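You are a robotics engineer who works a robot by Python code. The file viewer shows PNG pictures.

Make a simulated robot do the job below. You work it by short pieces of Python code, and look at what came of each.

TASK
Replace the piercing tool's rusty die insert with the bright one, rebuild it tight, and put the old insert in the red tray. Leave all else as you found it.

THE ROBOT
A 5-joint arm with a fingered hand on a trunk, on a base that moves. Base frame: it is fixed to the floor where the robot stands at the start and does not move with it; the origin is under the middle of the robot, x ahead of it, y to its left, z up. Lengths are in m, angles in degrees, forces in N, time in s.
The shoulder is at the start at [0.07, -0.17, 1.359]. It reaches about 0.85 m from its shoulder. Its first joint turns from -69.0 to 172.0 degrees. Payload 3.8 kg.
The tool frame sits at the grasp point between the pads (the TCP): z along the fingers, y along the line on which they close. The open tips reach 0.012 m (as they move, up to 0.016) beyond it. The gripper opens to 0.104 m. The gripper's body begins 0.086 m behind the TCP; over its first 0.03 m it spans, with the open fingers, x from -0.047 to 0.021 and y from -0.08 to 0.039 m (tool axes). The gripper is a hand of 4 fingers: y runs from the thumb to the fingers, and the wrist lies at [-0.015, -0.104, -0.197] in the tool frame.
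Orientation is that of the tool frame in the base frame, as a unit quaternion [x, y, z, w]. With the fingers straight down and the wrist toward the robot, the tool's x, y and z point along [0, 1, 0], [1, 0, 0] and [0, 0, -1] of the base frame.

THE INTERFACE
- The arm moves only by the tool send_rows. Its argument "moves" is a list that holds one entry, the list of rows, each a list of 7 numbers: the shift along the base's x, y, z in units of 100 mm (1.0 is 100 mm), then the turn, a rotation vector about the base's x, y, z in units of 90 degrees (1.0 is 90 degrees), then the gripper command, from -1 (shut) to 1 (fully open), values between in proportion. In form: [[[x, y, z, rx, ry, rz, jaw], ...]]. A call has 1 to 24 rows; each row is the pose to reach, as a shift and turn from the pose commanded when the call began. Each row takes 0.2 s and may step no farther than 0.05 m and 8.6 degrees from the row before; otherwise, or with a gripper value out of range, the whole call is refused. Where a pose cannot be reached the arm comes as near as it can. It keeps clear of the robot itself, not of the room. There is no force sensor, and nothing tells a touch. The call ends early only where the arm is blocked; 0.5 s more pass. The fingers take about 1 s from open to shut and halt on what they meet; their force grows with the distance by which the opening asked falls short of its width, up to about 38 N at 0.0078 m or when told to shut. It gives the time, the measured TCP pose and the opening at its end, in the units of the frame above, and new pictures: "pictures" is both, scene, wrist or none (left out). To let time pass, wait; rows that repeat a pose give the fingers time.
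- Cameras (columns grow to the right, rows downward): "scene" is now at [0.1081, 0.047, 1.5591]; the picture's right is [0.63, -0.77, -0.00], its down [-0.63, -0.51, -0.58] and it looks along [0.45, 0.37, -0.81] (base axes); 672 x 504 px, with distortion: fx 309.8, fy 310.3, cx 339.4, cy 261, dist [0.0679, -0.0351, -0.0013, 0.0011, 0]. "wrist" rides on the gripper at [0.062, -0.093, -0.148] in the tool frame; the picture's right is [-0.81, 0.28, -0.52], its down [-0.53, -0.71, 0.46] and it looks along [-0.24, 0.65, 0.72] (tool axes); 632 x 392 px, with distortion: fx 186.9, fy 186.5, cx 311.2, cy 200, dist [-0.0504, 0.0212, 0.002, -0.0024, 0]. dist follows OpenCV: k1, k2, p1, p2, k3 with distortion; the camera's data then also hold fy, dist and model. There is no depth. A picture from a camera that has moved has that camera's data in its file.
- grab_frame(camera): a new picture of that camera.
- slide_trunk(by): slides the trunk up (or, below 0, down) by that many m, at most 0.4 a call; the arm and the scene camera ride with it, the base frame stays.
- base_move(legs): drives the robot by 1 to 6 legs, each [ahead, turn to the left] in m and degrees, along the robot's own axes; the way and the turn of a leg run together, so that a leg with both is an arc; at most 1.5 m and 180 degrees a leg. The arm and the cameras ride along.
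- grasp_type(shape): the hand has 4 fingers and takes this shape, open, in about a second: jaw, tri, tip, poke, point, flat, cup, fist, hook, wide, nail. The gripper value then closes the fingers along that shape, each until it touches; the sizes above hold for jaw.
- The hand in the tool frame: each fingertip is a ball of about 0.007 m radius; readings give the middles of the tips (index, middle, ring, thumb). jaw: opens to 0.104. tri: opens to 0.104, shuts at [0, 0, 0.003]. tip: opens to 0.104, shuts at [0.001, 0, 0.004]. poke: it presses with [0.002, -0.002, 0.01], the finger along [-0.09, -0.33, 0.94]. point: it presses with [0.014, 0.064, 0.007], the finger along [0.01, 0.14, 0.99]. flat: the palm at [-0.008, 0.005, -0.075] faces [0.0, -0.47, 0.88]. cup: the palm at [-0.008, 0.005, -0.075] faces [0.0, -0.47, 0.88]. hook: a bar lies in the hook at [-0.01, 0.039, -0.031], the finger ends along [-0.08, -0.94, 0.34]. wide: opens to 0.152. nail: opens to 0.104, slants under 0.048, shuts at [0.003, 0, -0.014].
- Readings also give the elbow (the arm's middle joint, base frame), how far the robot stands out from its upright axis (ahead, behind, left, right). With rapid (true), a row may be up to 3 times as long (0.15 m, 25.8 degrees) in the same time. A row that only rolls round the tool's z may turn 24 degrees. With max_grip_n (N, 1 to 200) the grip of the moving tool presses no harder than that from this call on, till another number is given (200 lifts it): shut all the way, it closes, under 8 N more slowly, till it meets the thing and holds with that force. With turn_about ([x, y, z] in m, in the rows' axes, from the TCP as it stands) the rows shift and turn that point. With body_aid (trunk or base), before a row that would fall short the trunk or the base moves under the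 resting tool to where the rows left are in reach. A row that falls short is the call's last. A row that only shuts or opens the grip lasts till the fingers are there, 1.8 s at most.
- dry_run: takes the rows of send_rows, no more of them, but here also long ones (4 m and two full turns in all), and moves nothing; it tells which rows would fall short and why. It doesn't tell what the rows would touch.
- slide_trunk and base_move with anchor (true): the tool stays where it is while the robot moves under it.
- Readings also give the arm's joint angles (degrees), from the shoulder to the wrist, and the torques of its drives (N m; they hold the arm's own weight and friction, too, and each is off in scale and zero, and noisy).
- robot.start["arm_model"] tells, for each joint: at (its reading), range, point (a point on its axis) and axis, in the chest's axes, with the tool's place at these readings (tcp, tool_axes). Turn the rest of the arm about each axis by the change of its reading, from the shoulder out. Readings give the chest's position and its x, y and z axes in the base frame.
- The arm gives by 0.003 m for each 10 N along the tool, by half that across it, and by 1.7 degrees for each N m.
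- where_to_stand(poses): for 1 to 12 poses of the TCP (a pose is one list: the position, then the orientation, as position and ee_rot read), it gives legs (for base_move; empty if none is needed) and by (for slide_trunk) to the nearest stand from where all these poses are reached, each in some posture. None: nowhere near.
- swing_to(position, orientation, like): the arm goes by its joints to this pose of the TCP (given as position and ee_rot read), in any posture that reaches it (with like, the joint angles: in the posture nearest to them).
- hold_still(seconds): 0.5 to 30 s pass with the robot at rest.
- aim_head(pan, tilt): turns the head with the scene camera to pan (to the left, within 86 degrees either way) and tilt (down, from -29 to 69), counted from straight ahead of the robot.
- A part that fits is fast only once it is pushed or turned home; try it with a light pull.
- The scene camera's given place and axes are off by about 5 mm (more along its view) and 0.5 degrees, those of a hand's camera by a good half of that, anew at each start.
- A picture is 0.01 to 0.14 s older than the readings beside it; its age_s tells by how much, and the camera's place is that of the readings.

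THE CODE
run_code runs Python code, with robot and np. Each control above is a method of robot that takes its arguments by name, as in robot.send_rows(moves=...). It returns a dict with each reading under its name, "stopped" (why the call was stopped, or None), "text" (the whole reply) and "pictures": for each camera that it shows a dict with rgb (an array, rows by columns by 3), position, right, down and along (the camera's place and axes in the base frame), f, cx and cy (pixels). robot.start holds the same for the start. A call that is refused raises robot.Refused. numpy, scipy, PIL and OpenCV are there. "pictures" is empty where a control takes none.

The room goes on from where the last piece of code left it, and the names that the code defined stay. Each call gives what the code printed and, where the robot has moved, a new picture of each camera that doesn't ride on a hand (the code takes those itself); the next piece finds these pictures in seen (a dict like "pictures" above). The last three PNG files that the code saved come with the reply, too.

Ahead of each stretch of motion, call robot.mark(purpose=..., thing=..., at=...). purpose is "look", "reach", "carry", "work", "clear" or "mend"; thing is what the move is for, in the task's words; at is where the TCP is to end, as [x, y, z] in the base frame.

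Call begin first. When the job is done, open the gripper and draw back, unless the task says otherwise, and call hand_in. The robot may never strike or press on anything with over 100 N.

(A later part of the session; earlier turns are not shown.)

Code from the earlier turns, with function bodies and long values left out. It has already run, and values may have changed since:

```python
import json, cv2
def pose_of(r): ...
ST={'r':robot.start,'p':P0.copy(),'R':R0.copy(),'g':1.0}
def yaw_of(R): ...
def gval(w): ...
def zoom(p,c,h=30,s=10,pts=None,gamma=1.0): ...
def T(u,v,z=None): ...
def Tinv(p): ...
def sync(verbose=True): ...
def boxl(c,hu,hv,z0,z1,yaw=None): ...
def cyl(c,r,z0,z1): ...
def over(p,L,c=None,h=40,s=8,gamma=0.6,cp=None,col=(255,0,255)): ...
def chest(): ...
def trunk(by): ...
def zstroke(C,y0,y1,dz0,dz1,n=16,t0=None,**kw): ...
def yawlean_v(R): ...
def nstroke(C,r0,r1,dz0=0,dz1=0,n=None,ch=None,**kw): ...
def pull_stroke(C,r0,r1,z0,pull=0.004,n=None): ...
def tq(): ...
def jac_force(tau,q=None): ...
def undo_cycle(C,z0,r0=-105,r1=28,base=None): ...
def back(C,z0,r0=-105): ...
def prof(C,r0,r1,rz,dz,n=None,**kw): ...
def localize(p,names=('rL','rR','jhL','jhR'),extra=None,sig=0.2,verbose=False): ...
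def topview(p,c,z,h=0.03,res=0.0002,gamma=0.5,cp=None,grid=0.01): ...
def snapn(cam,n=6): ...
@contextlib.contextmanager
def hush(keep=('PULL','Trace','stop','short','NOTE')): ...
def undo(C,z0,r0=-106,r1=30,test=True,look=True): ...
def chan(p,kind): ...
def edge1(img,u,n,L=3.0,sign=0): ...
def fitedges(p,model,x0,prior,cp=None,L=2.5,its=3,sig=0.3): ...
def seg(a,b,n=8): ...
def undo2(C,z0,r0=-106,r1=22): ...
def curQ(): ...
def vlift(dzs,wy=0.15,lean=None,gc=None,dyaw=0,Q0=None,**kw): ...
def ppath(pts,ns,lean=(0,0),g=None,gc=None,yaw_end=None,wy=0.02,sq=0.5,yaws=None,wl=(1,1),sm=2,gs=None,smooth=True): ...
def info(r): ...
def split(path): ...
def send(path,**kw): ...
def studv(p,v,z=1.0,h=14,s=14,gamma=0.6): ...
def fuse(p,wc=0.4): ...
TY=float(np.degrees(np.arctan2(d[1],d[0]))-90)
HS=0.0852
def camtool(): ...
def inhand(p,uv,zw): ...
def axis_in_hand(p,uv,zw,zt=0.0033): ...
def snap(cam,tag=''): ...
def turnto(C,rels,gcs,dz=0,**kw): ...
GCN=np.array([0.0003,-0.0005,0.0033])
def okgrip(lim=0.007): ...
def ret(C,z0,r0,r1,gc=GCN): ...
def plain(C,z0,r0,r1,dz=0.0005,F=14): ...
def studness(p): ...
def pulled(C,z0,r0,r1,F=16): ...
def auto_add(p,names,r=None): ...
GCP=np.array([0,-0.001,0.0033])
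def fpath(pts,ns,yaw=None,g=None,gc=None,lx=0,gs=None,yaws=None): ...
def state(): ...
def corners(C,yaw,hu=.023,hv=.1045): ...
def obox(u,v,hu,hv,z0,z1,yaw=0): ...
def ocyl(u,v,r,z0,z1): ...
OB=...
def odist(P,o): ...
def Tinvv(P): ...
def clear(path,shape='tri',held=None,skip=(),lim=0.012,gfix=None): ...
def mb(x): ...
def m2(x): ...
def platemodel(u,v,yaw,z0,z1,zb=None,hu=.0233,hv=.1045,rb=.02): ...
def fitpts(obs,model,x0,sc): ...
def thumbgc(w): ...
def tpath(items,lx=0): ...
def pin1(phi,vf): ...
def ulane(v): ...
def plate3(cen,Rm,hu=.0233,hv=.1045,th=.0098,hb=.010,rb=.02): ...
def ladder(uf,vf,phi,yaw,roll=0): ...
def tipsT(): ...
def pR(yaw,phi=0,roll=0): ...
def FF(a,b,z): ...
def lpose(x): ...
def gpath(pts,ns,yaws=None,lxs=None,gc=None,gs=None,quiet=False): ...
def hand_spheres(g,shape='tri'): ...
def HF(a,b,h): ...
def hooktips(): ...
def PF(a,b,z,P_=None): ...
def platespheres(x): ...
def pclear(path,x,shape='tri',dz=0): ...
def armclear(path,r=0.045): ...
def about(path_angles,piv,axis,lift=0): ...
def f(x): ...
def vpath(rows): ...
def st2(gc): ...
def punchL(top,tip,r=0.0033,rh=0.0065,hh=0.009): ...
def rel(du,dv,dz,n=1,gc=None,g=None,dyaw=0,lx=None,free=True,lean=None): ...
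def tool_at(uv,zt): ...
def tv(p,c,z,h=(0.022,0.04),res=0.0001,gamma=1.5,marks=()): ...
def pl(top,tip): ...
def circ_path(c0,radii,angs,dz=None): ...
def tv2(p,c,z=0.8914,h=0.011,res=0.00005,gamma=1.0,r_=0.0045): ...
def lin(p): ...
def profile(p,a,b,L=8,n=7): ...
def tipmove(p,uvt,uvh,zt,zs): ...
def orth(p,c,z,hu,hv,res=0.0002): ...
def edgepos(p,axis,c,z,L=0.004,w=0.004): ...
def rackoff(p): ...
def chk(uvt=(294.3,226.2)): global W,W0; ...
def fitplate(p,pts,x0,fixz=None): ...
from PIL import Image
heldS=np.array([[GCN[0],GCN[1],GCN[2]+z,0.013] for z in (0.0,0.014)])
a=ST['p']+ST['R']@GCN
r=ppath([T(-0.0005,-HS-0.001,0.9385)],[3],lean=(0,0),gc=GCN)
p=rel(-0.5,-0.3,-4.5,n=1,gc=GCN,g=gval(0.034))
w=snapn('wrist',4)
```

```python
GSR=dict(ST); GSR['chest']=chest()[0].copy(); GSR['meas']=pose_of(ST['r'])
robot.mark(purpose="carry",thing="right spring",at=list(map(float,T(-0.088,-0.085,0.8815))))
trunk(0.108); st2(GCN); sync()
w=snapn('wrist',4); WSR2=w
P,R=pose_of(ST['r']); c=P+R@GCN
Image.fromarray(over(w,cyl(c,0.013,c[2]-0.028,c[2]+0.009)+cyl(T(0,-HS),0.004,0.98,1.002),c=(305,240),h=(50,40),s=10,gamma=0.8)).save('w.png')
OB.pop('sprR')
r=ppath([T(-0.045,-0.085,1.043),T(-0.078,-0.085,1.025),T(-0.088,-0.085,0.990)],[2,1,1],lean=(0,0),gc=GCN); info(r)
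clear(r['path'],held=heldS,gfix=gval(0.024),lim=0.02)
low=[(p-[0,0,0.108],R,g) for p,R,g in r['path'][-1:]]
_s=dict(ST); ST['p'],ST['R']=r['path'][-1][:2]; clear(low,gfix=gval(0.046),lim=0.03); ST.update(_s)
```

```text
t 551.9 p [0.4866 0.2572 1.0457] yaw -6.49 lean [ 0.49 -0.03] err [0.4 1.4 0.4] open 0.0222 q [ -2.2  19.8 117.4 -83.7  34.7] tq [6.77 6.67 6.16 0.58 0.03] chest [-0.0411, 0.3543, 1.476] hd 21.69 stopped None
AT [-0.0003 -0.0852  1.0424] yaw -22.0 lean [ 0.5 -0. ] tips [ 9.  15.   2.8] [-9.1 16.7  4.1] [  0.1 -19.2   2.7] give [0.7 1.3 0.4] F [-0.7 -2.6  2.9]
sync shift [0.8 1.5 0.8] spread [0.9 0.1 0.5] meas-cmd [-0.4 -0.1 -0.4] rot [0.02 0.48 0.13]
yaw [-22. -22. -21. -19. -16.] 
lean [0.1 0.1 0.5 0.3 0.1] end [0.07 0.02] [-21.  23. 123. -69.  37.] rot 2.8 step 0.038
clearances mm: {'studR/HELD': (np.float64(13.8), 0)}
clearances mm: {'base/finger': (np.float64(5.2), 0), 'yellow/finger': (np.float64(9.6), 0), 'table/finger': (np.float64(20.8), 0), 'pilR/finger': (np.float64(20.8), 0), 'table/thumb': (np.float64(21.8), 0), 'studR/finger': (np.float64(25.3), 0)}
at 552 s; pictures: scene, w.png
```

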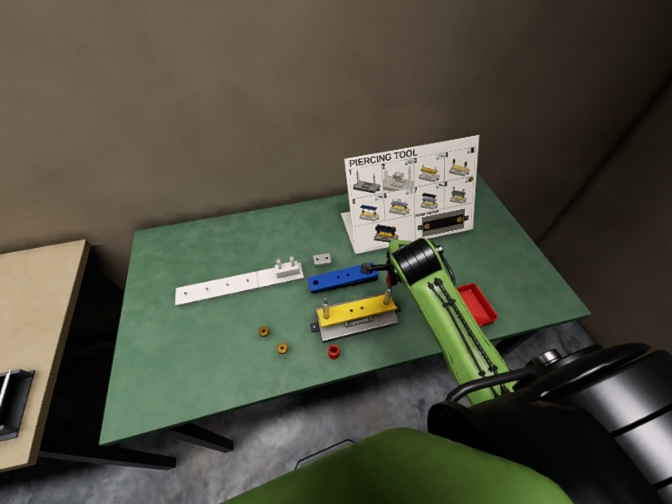

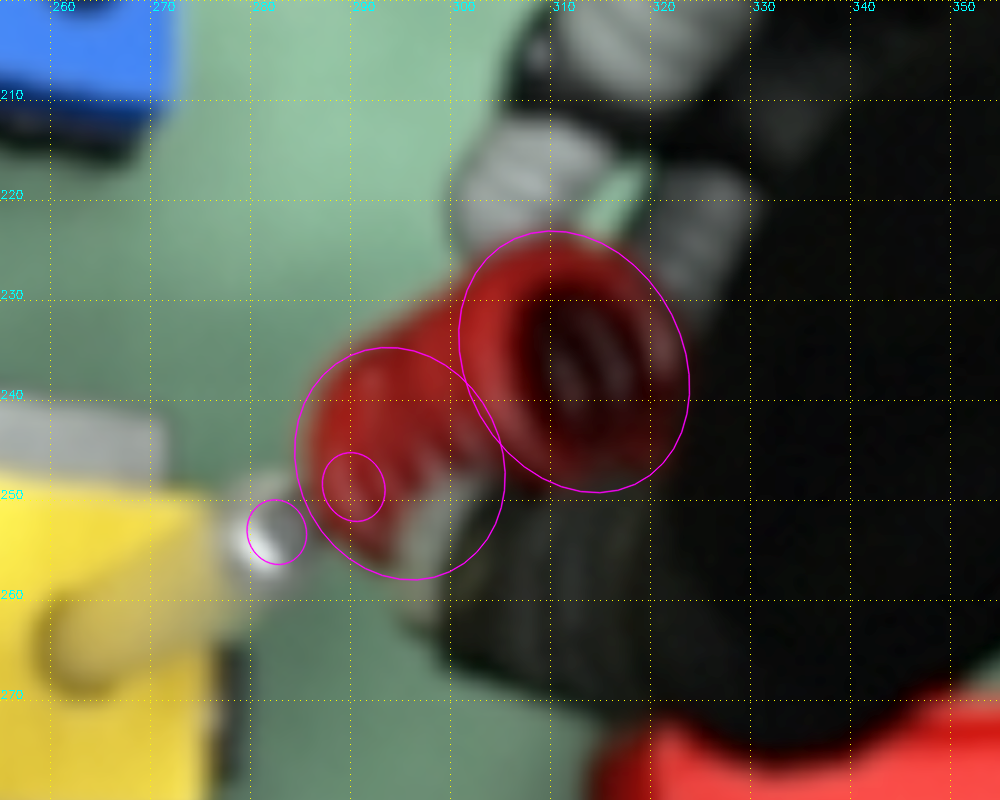

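```python
r=ppath([T(-0.045,-0.085,1.043),T(-0.078,-0.085,1.034),T(-0.088,-0.085,1.018)],[2,1,1],lean=(0,0),gc=GCN); info(r)
send(r['path']); st2(GCN); t0=tq()
P,R=pose_of(ST['r']); zc=(P+R@GCN)[2]
trunk(0.8805-zc); st2(GCN)
w=snapn('wrist',4)
P,R=pose_of(ST['r']); c=P+R@GCN
Image.fromarray(over(w,cyl(c,0.013,0.8535,0.8905),c=(305,240),h=(50,40),s=10,gamma=0.8)).save('w.png')
s=snapn('scene',6); SY0=s
Image.fromarray(zoom(s,(360,295),(70,50),8)).save('s.png')
```

```text
yaw [-22. -22. -21. -20. -18.] 
lean [0.1 0.1 0.3 0.2 0. ] end [0.03 0.01] [-20.  24. 128. -75.  39.] rot 1.6 step 0.034
t 553.8 p [0.404  0.235  1.0203] yaw -2.43 lean [ 0.24 -0.09] err [ 2.  1. -1.] open 0.0218 q [-19.9  23.5 127.2 -75.5  38.7] tq [1.73 7.01 5.8  0.71 0.14] chest [-0.0412, 0.3544, 1.4761] hd 21.69 stopped None
AT [-0.0858 -0.0846  1.017 ] yaw -17.9 lean [ 0.2 -0.1] tips [ 9.5 16.2  3.7] [-9.1 16.7  4.1] [  0.1 -19.2   2.7] give [ 2.2  0.4 -1. ] F [-3.4 -0.5  0.6]
t 555.9 p [0.404  0.2348 0.8847] yaw -2.59 lean [ 0.16 -0.  ] err [ 2.   0.8 -0.1] open 0.0208 q [-19.7  23.6 127.3 -75.7  38.6] tq [1.28 5.93 6.   0.8  0.13] chest [-0.0399, 0.3547, 1.3391] hd 21.69 stopped None
AT [-0.0859 -0.0848  0.8814] yaw -18.1 lean [ 0.2 -0. ] tips [ 7.6 15.1  4.3] [-7.7 16.5  3.8] [  0.1 -19.2   2.7] give [ 2.1  0.2 -0.1] F [-1.4  2.1 -0.5]
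at 556 s; pictures: scene, w.png, s.png
```

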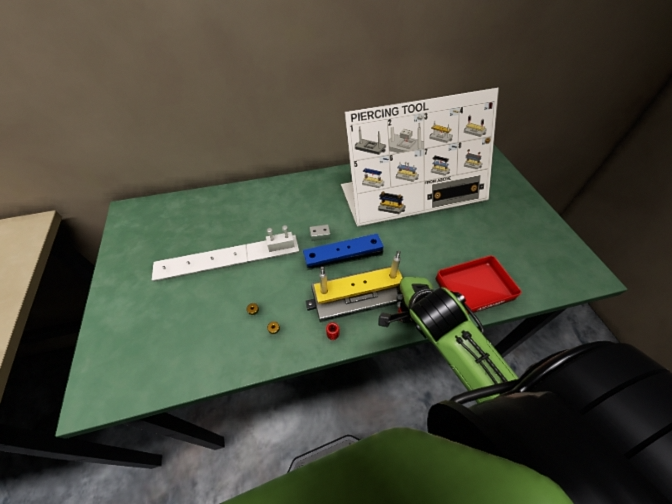

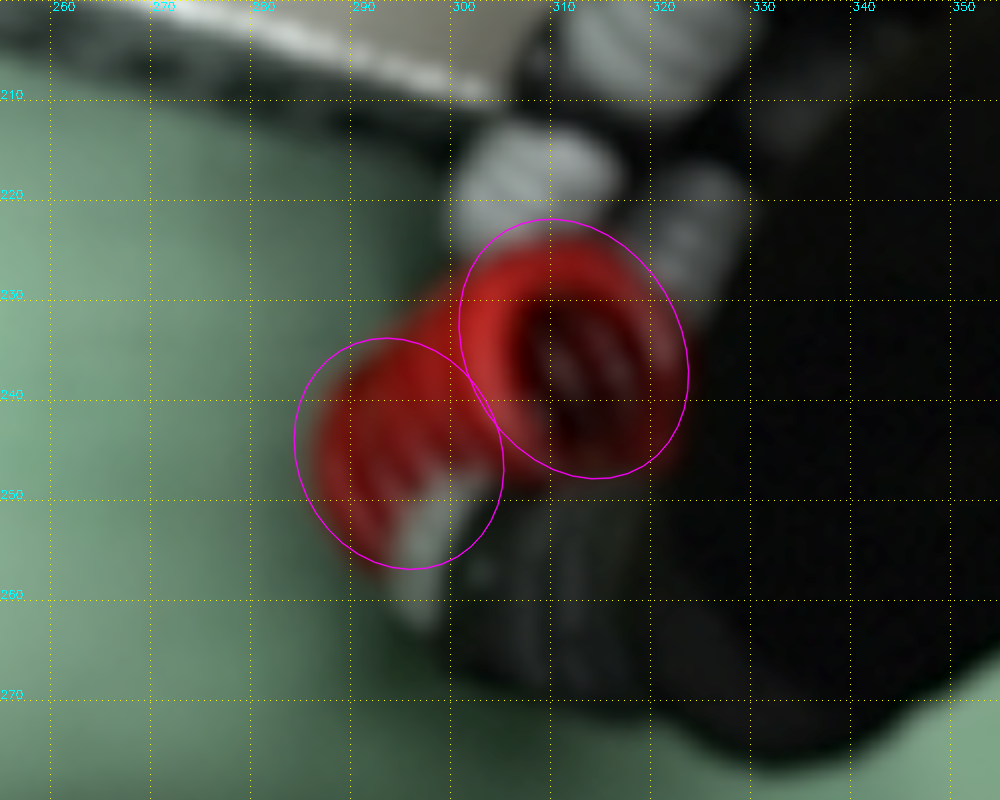

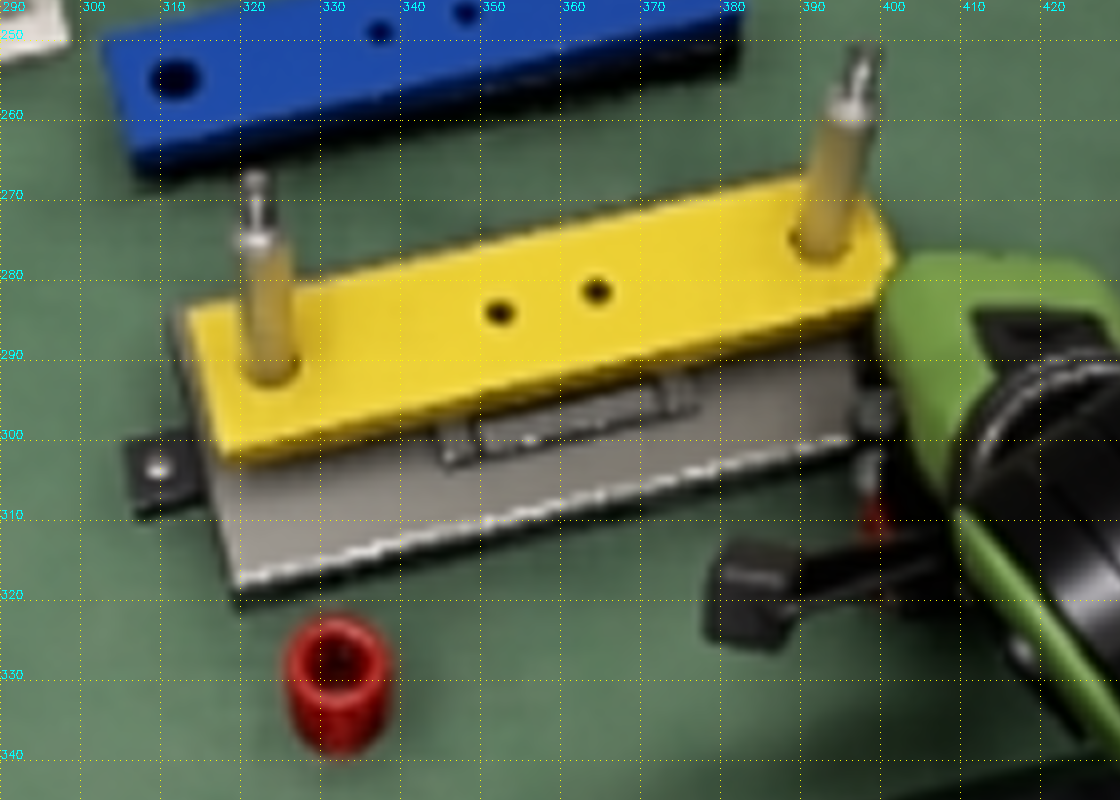

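```python
w=snapn('wrist',8); WY0=w
Image.fromarray(cv2.resize(w['rgb'],None,fx=2,fy=2,interpolation=cv2.INTER_CUBIC)).save('w2.png')
Image.fromarray(over(w,boxl(T(0,0),0.0235,0.1045,0.899,0.907),c=(220,150),h=(130,70),s=5,gamma=0.8)).save('w.png')
```

```text
at 556 s; pictures: w2.png, w.png
```

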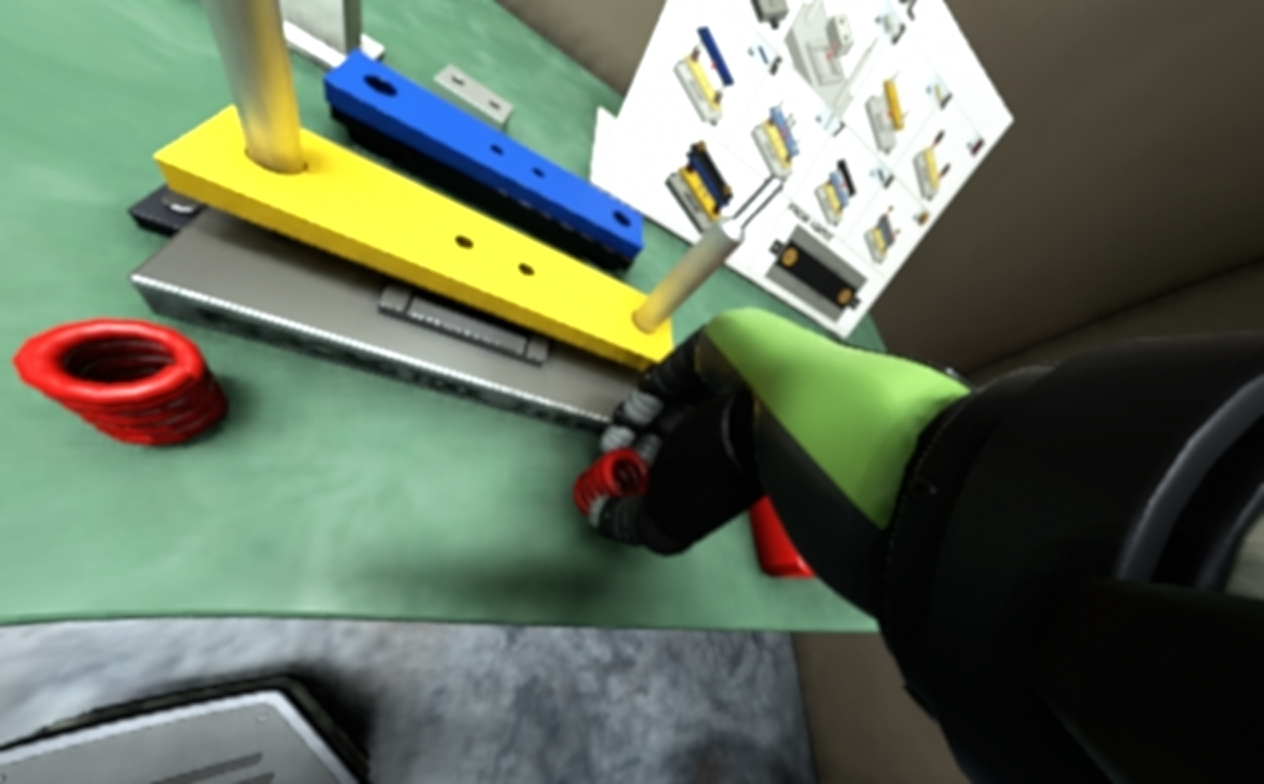

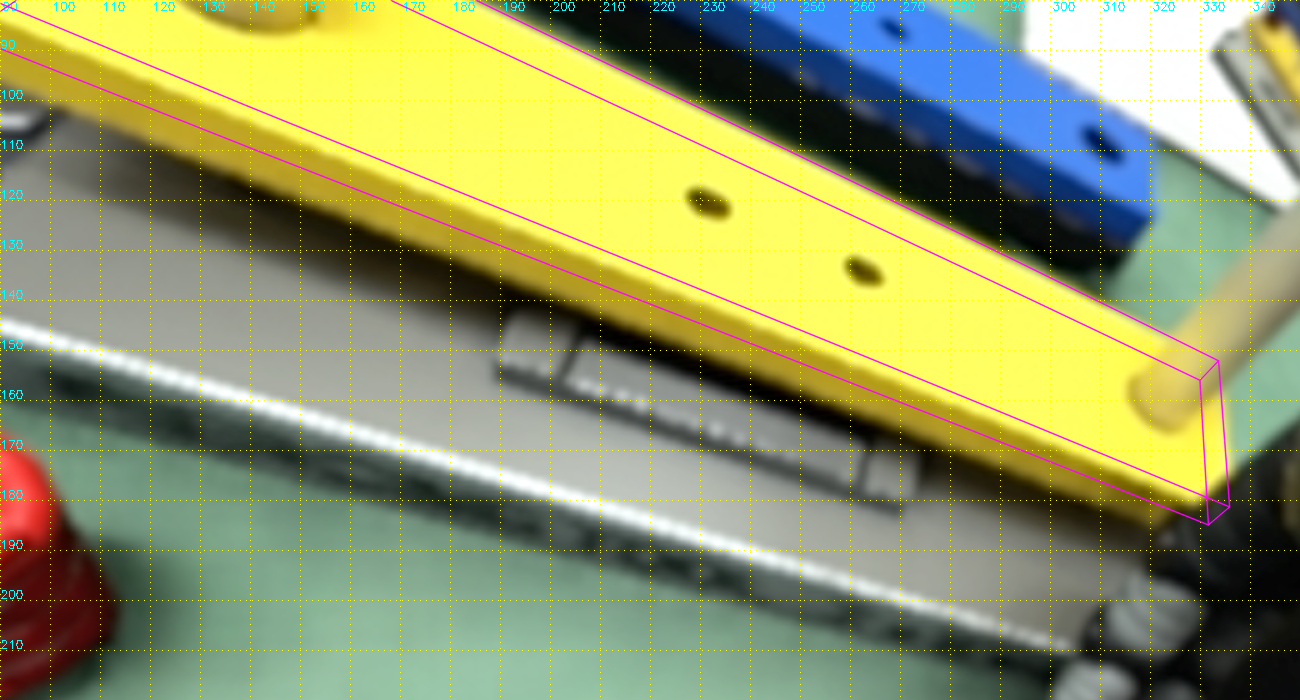

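```python
Image.fromarray(over(w,boxl(T(0,0),0.0245,0.105,0.896,0.907),c=(130,80),h=(65,45),s=10,gamma=0.8)).save('w.png')
Image.fromarray(over(SY0,boxl(T(0,0),0.0245,0.105,0.896,0.907),c=(360,290),h=(60,35),s=11,gamma=0.8)).save('s.png')
```

```text
at 556 s; pictures: w.png, s.png
```

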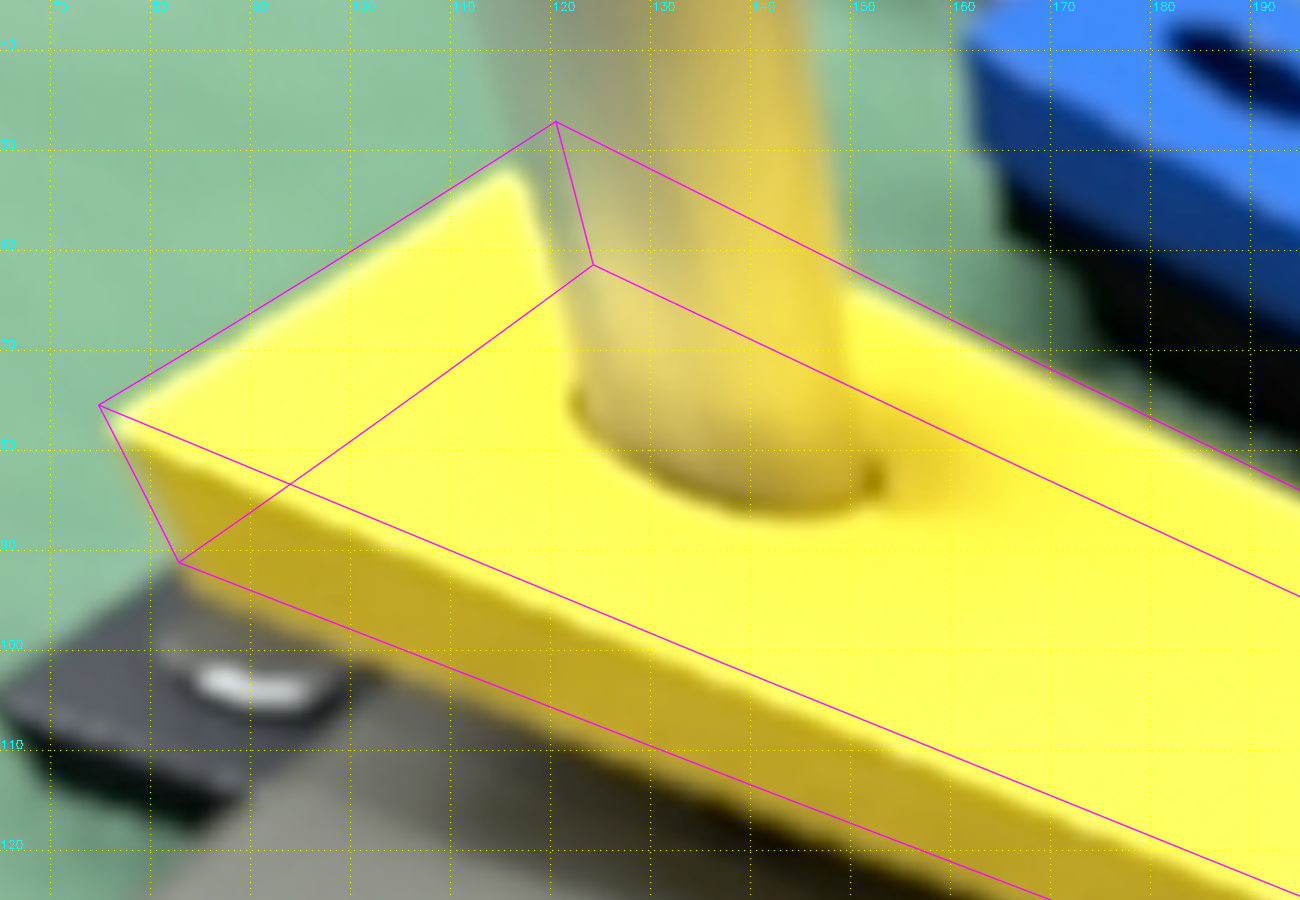

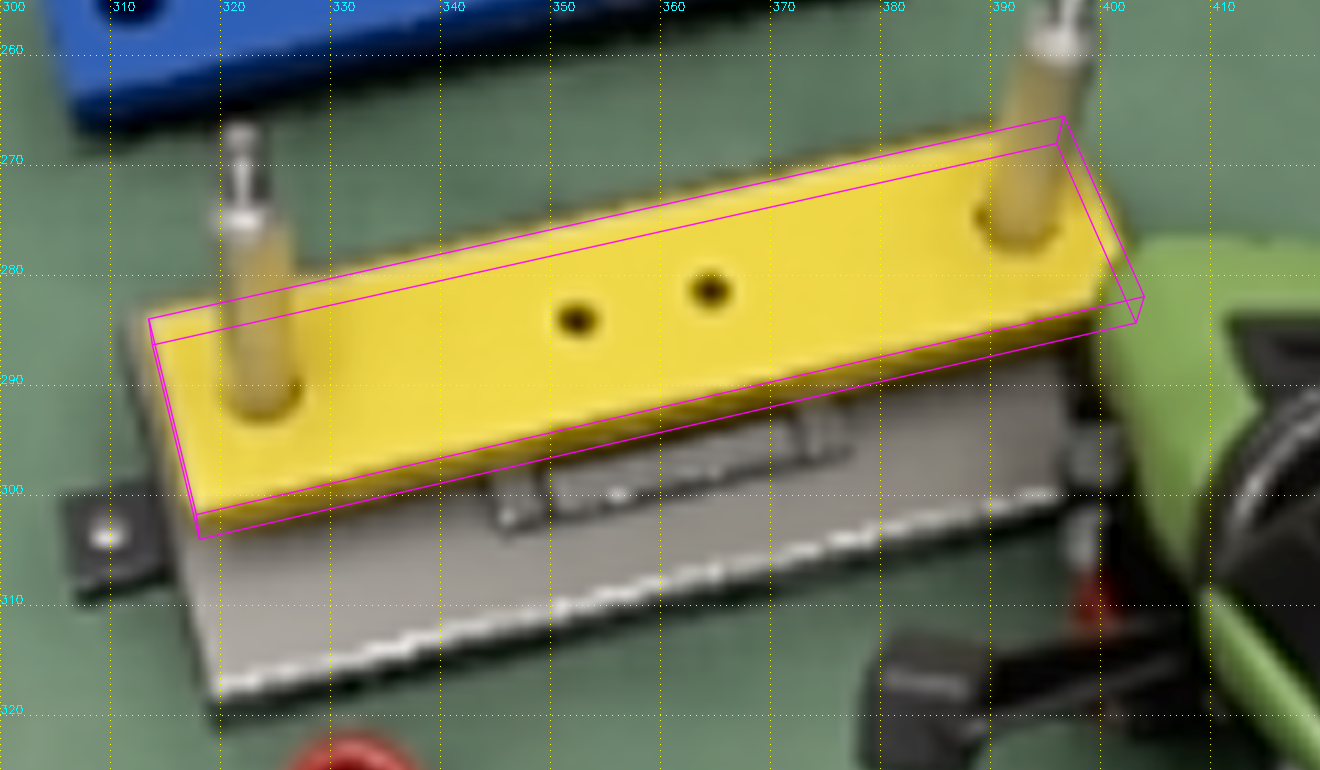

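```python
P,R=pose_of(ST['r']); SPRm=Tinv(P+R@GCN); print(SPRm); sync(); SPRcmd=dict(ST)
OB['sprR']=('c',SPRm[0],SPRm[1],0.0135,0.85,0.891)
OB['yellow']=('b',0,0,0.024,0.1045,0.895,0.906,0)
a=ST['p']+ST['R']@GCP
path=gpath([a+[0,0,0.028],T(-0.075,-0.05,0.935),T(-0.04,-0.012,0.945),T(-0.005,0,0.938),T(0.001,0,0.918)],[1,2,2,2,1],yaws=[-18,-12,-5,0,0],lxs=[0,0,-0.5,-1,-1],gc=GCP,gs=[gval(0.042),gval(0.05),gval(0.062),gval(0.062),gval(0.062)])
clear(path,lim=0.02)
```

```text
[-0.0859 -0.0848  0.8814]
sync shift [ 1.6  1.1 -0.7] spread [0.8 0.5 0.5] meas-cmd [ 0.4 -0.3  0.6] rot [-0.01  0.13  0.13]
yaw [-18.  -15.  -12.   -8.5  -5.   -2.5  -0.   -0. ] lx [-0.  -0.  -0.  -0.3 -0.5 -0.8 -1.  -1. ] ly [-1.8 -1.8 -1.7 -1.2 -0.8 -1.6 -2.4 -2.2] q [ -1.   7. 120. -82.   8.]
clearances mm: {'sprR/thumb': (np.float64(7.9), 0), 'sprR/finger': (np.float64(9.2), 0), 'yellow/thumb': (np.float64(9.7), 7), 'yellow/finger': (np.float64(12.8), 7), 'pilR/finger': (np.float64(13.2), 2), 'base/finger': (np.float64(16.5), 0), 'pilR/curled': (np.float64(17.8), 3), 'studR/finger': (np.float64(18.8), 2)}
at 556 s; pictures: scene
```

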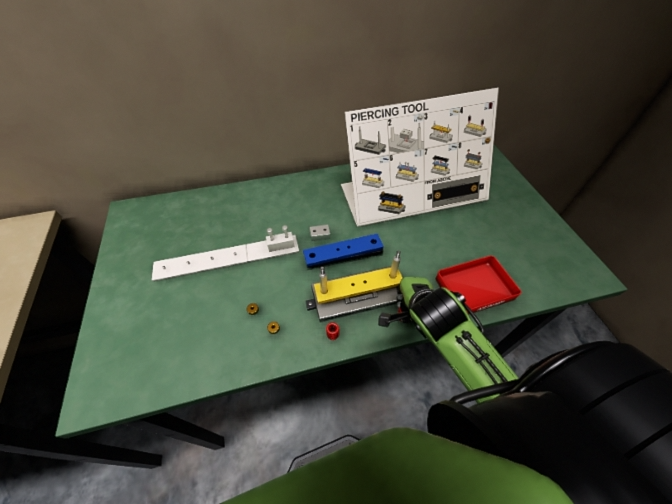

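```python
robot.mark(purpose="clear",thing="right spring",at=list(map(float,a+[0,0,0.028])))
send([(ST['p'],ST['R'],gval(0.040))])
robot.mark(purpose="reach",thing="yellow plate",at=list(map(float,T(0.001,0,0.901))))
send(path); t0=tq(); st2(GCP)
w=snapn('wrist',4)
Image.fromarray(over(w,platemodel(0,0,0,0.895,0.906,hu=0.024),c=(300,240),h=(110,80),s=6,gamma=0.8)).save('w.png')
```

```text
t 557.4 p [0.4039 0.2346 0.8842] yaw -2.59 lean [ 0.24 -0.09] err [ 0.3 -0.5  0.1] open 0.0402 q [-19.8  23.5 127.3 -75.6  38.6] tq [1.27 6.49 5.62 0.61 0.08] chest [-0.0399, 0.3545, 1.3391] hd 21.69 stopped None
t 559.5 p [0.4629 0.3396 0.9198] yaw 15.38 lean [-0.84 -2.24] err [-2.5 -0.8 -1.5] open 0.0608 q [ -1.    7.1 120.7 -82.6   8.1] tq [5.55 2.61 6.04 0.77 0.17] chest [-0.0398, 0.3547, 1.3391] hd 21.69 stopped None
AT [-0.0017 -0.0001  0.9165] yaw -0.1 lean [-0.8 -2.2] tips [ 9.  37.9  4.2] [-9.  37.9  3.4] [ -0.8 -39.4   3.1] give [-2.7 -0.1 -1.5] F [0. 0. 0.]
at 560 s; pictures: scene, w.png
```

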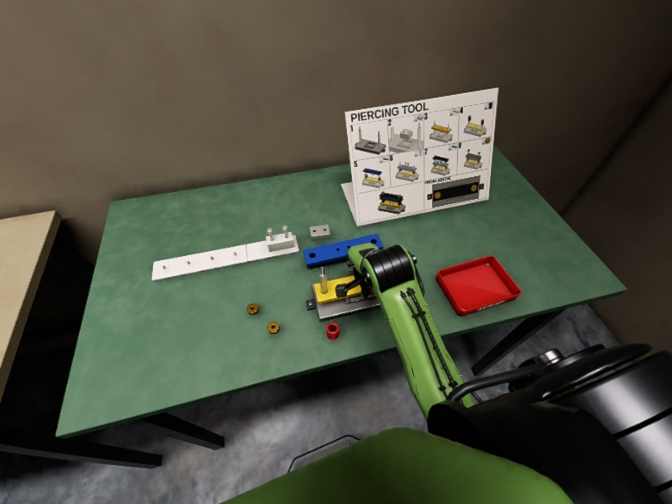

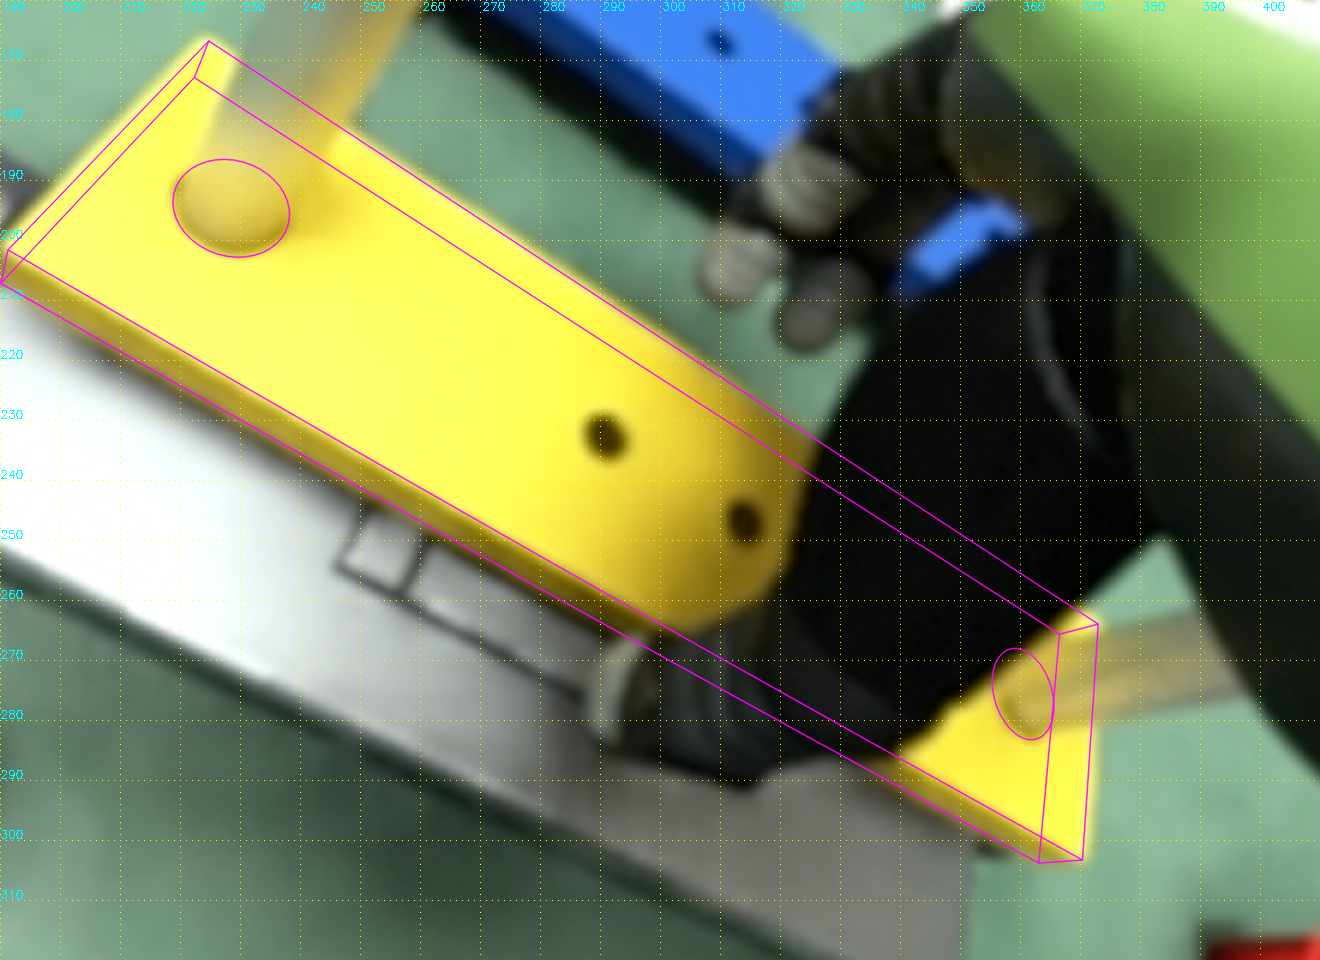

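```python
p=gpath([T(0.0025,0,0.9015)],[2],yaws=0,lxs=-1,gc=GCP,gs=gval(0.058))
send(p); t0=tq(); st2(GCP)
```

```text
yaw [-0. -0.] lx [-1. -1.] ly [-2.  -1.9] q [ -1.   7. 118. -79.   8.]
t 560.4 p [0.4629 0.3406 0.9045] yaw 15.54 lean [-0.65 -1.81] err [-4.  -0.2 -0.3] open 0.0581 q [ -1.8   6.7 118.2 -79.2   8. ] tq [5.73 3.43 6.31 0.66 0.09] chest [-0.0399, 0.3546, 1.3391] hd 21.69 stopped None
AT [-0.0014  0.0009  0.9012] yaw 0.0 lean [-0.7 -1.8] tips [ 9.4 36.1  4. ] [-10.   36.4   4.1] [ -0.1 -37.5   3.1] give [-3.9  0.9 -0.3] F [0. 0. 0.]
at 560 s; pictures: scene
```

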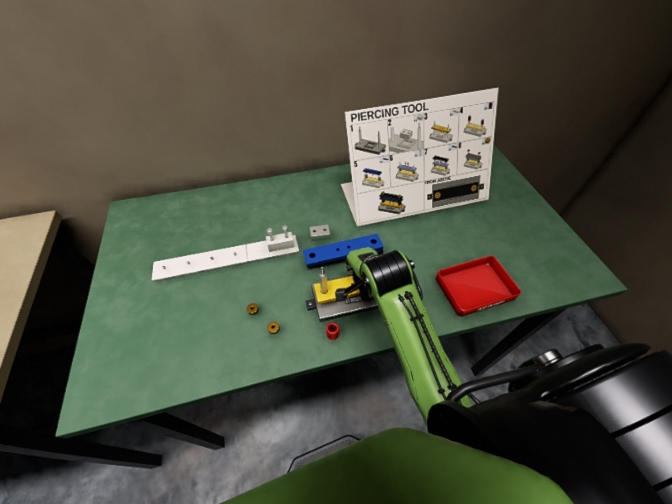

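```python
sync()
p=rel(1.0,-0.5,-0.5,n=1,gc=GCP,g=gval(0.052),free=False)
send(p+[(p[-1][0],p[-1][1],-1.)]*2,max_grip_n=20); st2(GCP)
w=snapn('wrist',6); WY1=w
Image.fromarray(over(w,platemodel(0,0,0,0.895,0.906,hu=0.024),c=(300,240),h=(110,80),s=6,gamma=0.8)).save('w.png')
```

```text
sync shift [-0.3  0.2 -0. ] spread [0.6 0.7 0.1] meas-cmd [-3.7 -0.4 -0.3] rot [0.03 0.37 0.03]
yaw -0.0 lean [-1. -2.] q [ -1.   7. 118. -79.   8.]
t 561.9 p [0.4657 0.3406 0.9032] yaw 15.45 lean [-0.65 -1.81] err [-2.  -0.2 -1.1] open 0.0401 q [ -1.6   6.8 117.7 -78.9   8. ] tq [6.53 3.22 6.06 0.57 0.06] chest [-0.0398, 0.3548, 1.3391] hd 21.69 stopped None
AT [0.0013 0.0001 0.8999] yaw -0.1 lean [-0.7 -1.8] tips [ 8.5 26.9  4. ] [-9.5 25.1  4.5] [ -0.4 -30.8   3. ] give [-1.9  0.4 -1.1] F [ 0.3  0.  -0.3]
at 562 s; pictures: scene, w.png
```

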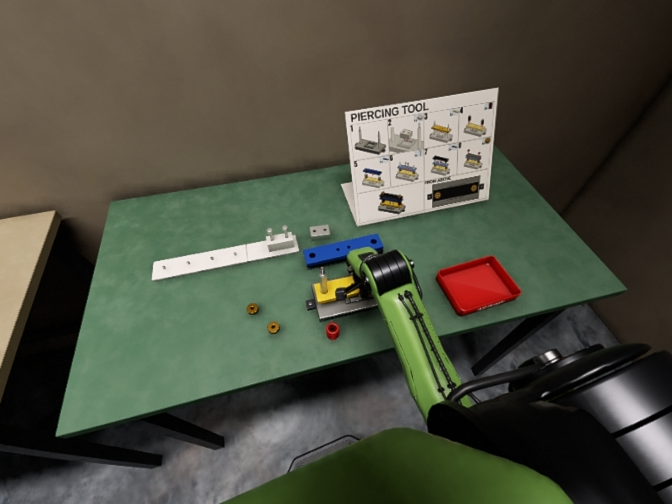

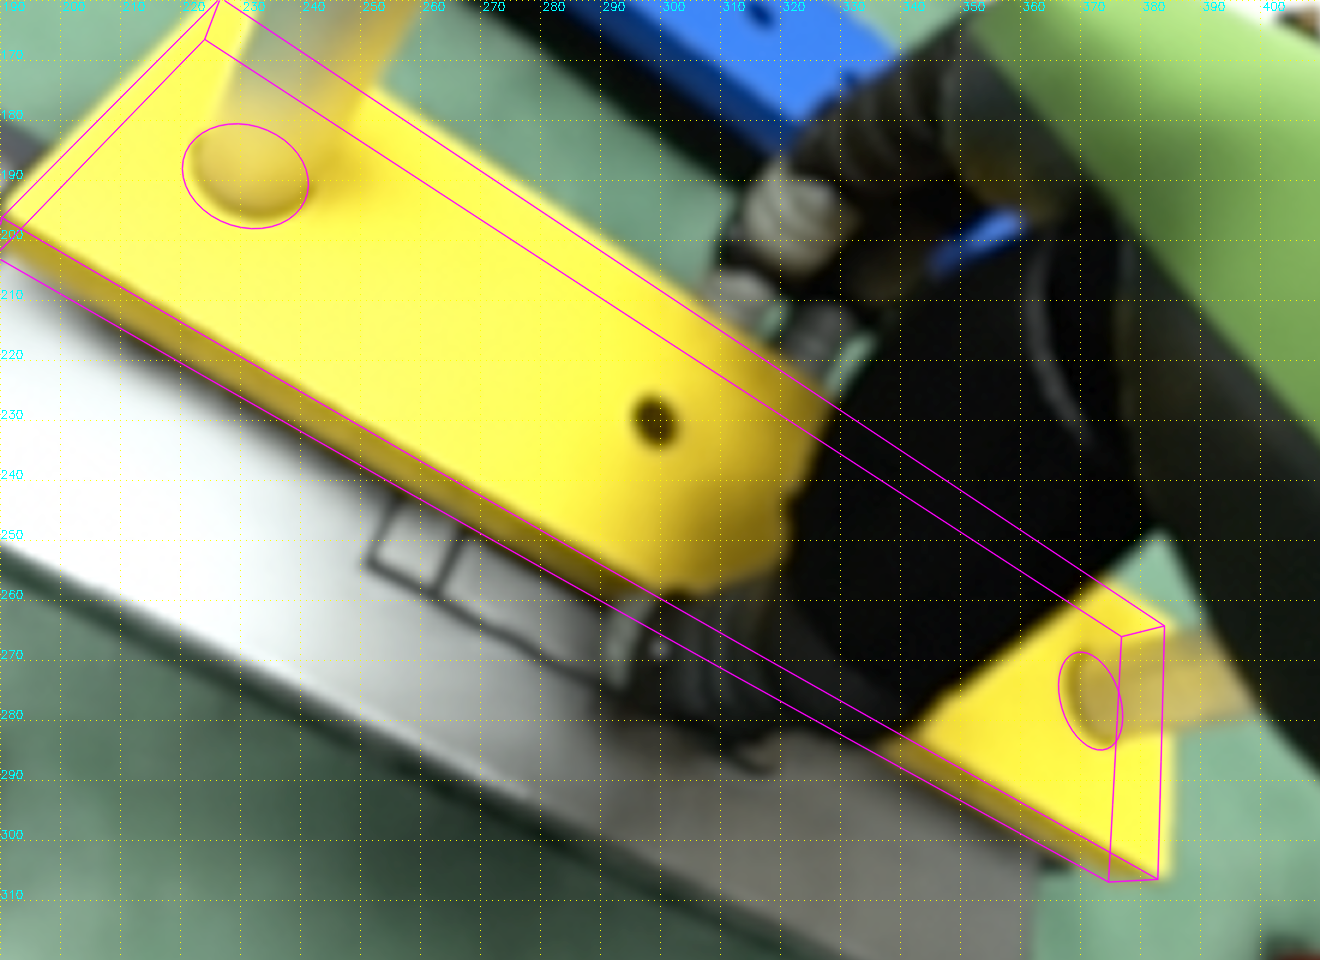

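```python
GRY=dict(ST); GRY['chest']=chest()[0].copy(); GRY['meas']=pose_of(ST['r'])
robot.mark(purpose="carry",thing="yellow plate",at=list(map(float,T(0.126,0.005,0.90))))
trunk(0.04); st2(GCP)
w=snapn('wrist',6); WY2=w
Image.fromarray(over(w,platemodel(0,0,0,0.895+0.038,0.906+0.038,hu=0.024),c=(300,240),h=(110,80),s=6,gamma=0.8)).save('w.png')
s=snapn('scene',4)
Image.fromarray(zoom(s,(360,295),(70,50),8)).save('s.png')
```

```text
t 562.9 p [0.4668 0.3405 0.9421] yaw 15.54 lean [-0.7  -2.06] err [-0.9 -0.3 -2.2] open 0.0369 q [ -1.7   6.9 117.5 -78.6   8.1] tq [9.28 3.85 9.32 1.4  0.01] chest [-0.0384, 0.3553, 1.3806] hd 21.70 stopped None
AT [ 0.0023 -0.0003  0.9388] yaw 0.0 lean [-0.7 -2.1] tips [ 8.5 26.9  4. ] [-9.5 25.1  4.5] [ -0.4 -30.8   3. ] give [-0.9 -0.  -2.2] F [-0.  -1.7  8.7]
at 563 s; pictures: scene, w.png, s.png
```

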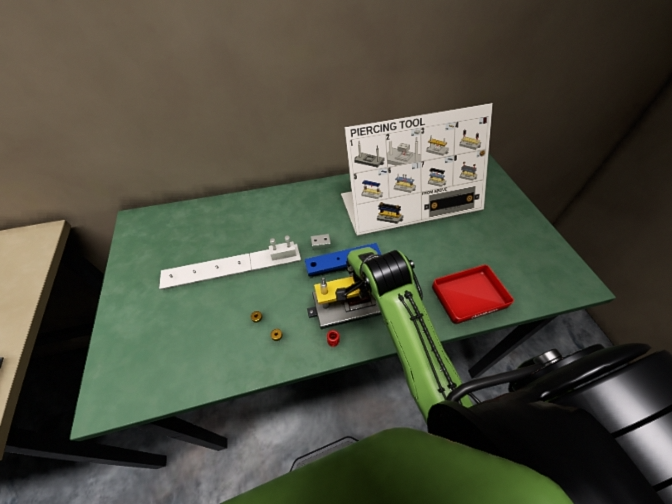

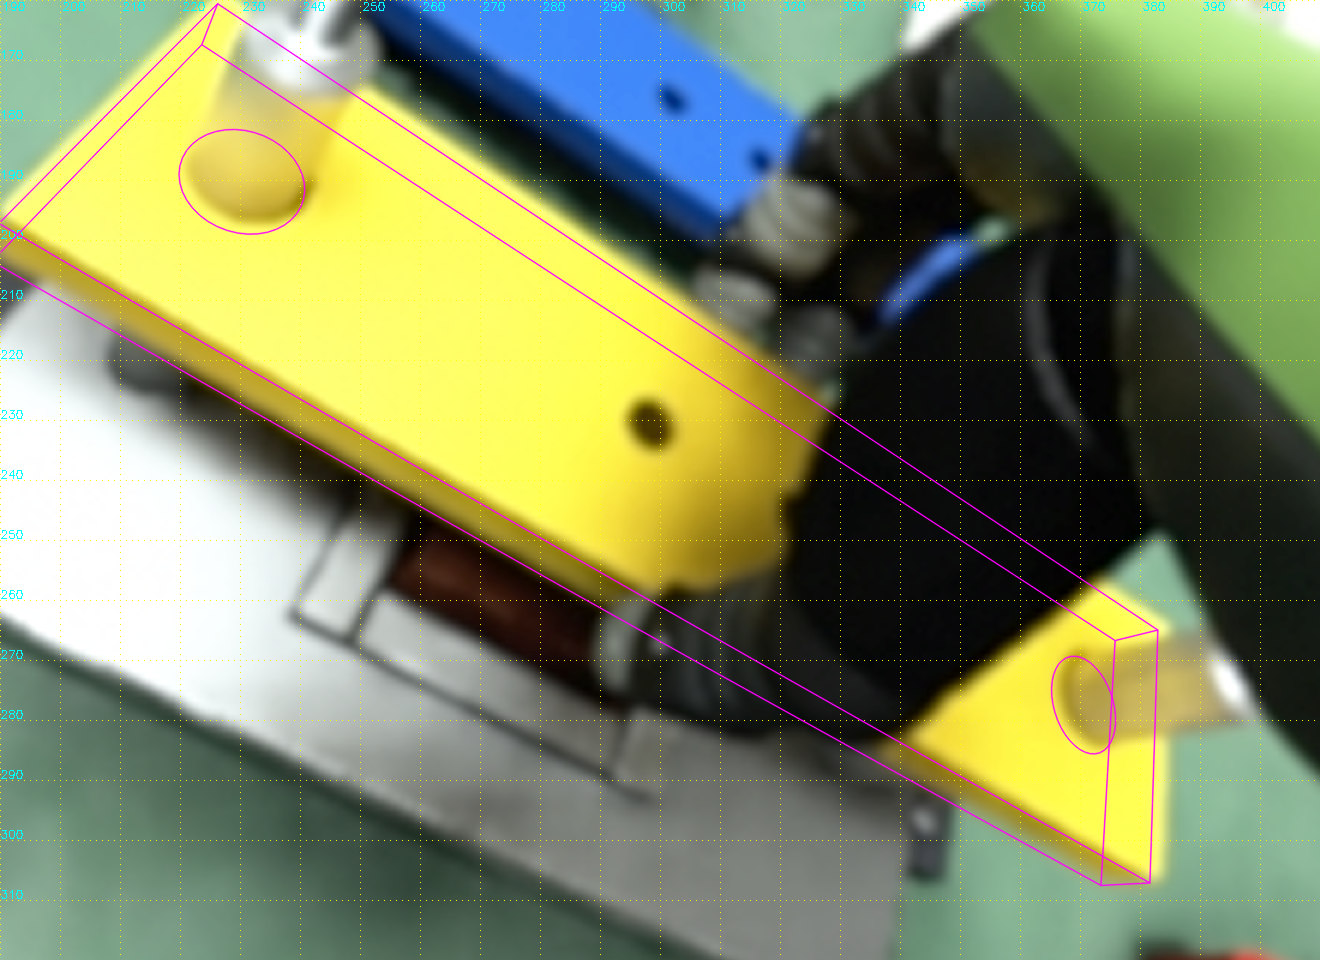

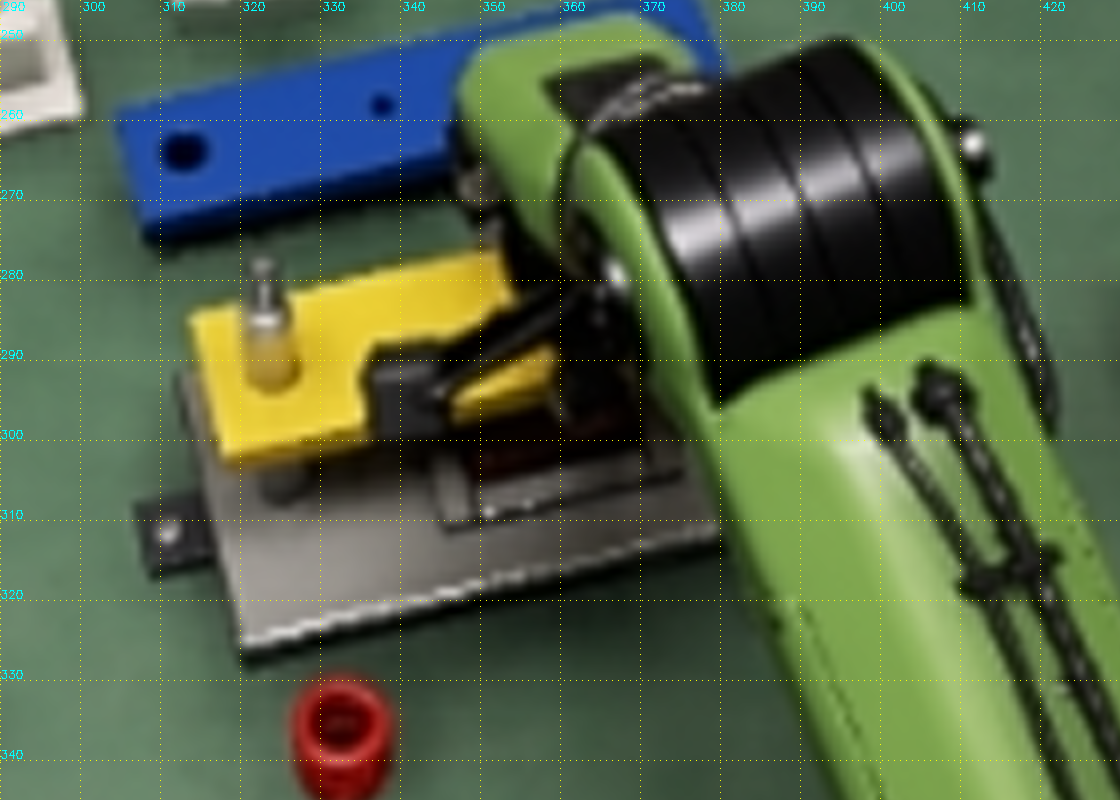

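```python
trunk(0.104); st2(GCP); sync()
w=snapn('wrist',6); WY3=w
P,R=pose_of(ST['r']); dz=(P+R@GCP)[2]-0.8999
Image.fromarray(over(w,platemodel(0,0,0,0.895+dz,0.906+dz,hu=0.024),c=(290,240),h=(110,80),s=6,gamma=0.8)).save('w.png')
s=snapn('scene',4)
Image.fromarray(zoom(s,(360,305),(70,50),8)).save('s.png')
```

```text
t 564.7 p [0.4657 0.339  1.0457] yaw 15.54 lean [-0.63 -1.97] err [-2.  -1.8 -2.6] open 0.0369 q [ -1.7   6.9 117.7 -78.8   8.1] tq [9.81 4.12 9.7  1.59 0.17] chest [-0.0396, 0.3548, 1.4846] hd 21.69 stopped None
AT [ 0.0009 -0.0014  1.0424] yaw 0.0 lean [-0.6 -2. ] tips [ 8.5 26.9  4. ] [-9.5 25.1  4.5] [ -0.4 -30.8   3. ] give [-2.4 -1.2 -2.6] F [ 0.3 -0.6  9.4]
sync shift [-1.8 -0.4 -1.1] spread [0.9 0.8 0.4] meas-cmd [-0.2 -1.4 -1.5] rot [-0.1   0.36  0.03]
at 565 s; pictures: scene, w.png, s.png
```

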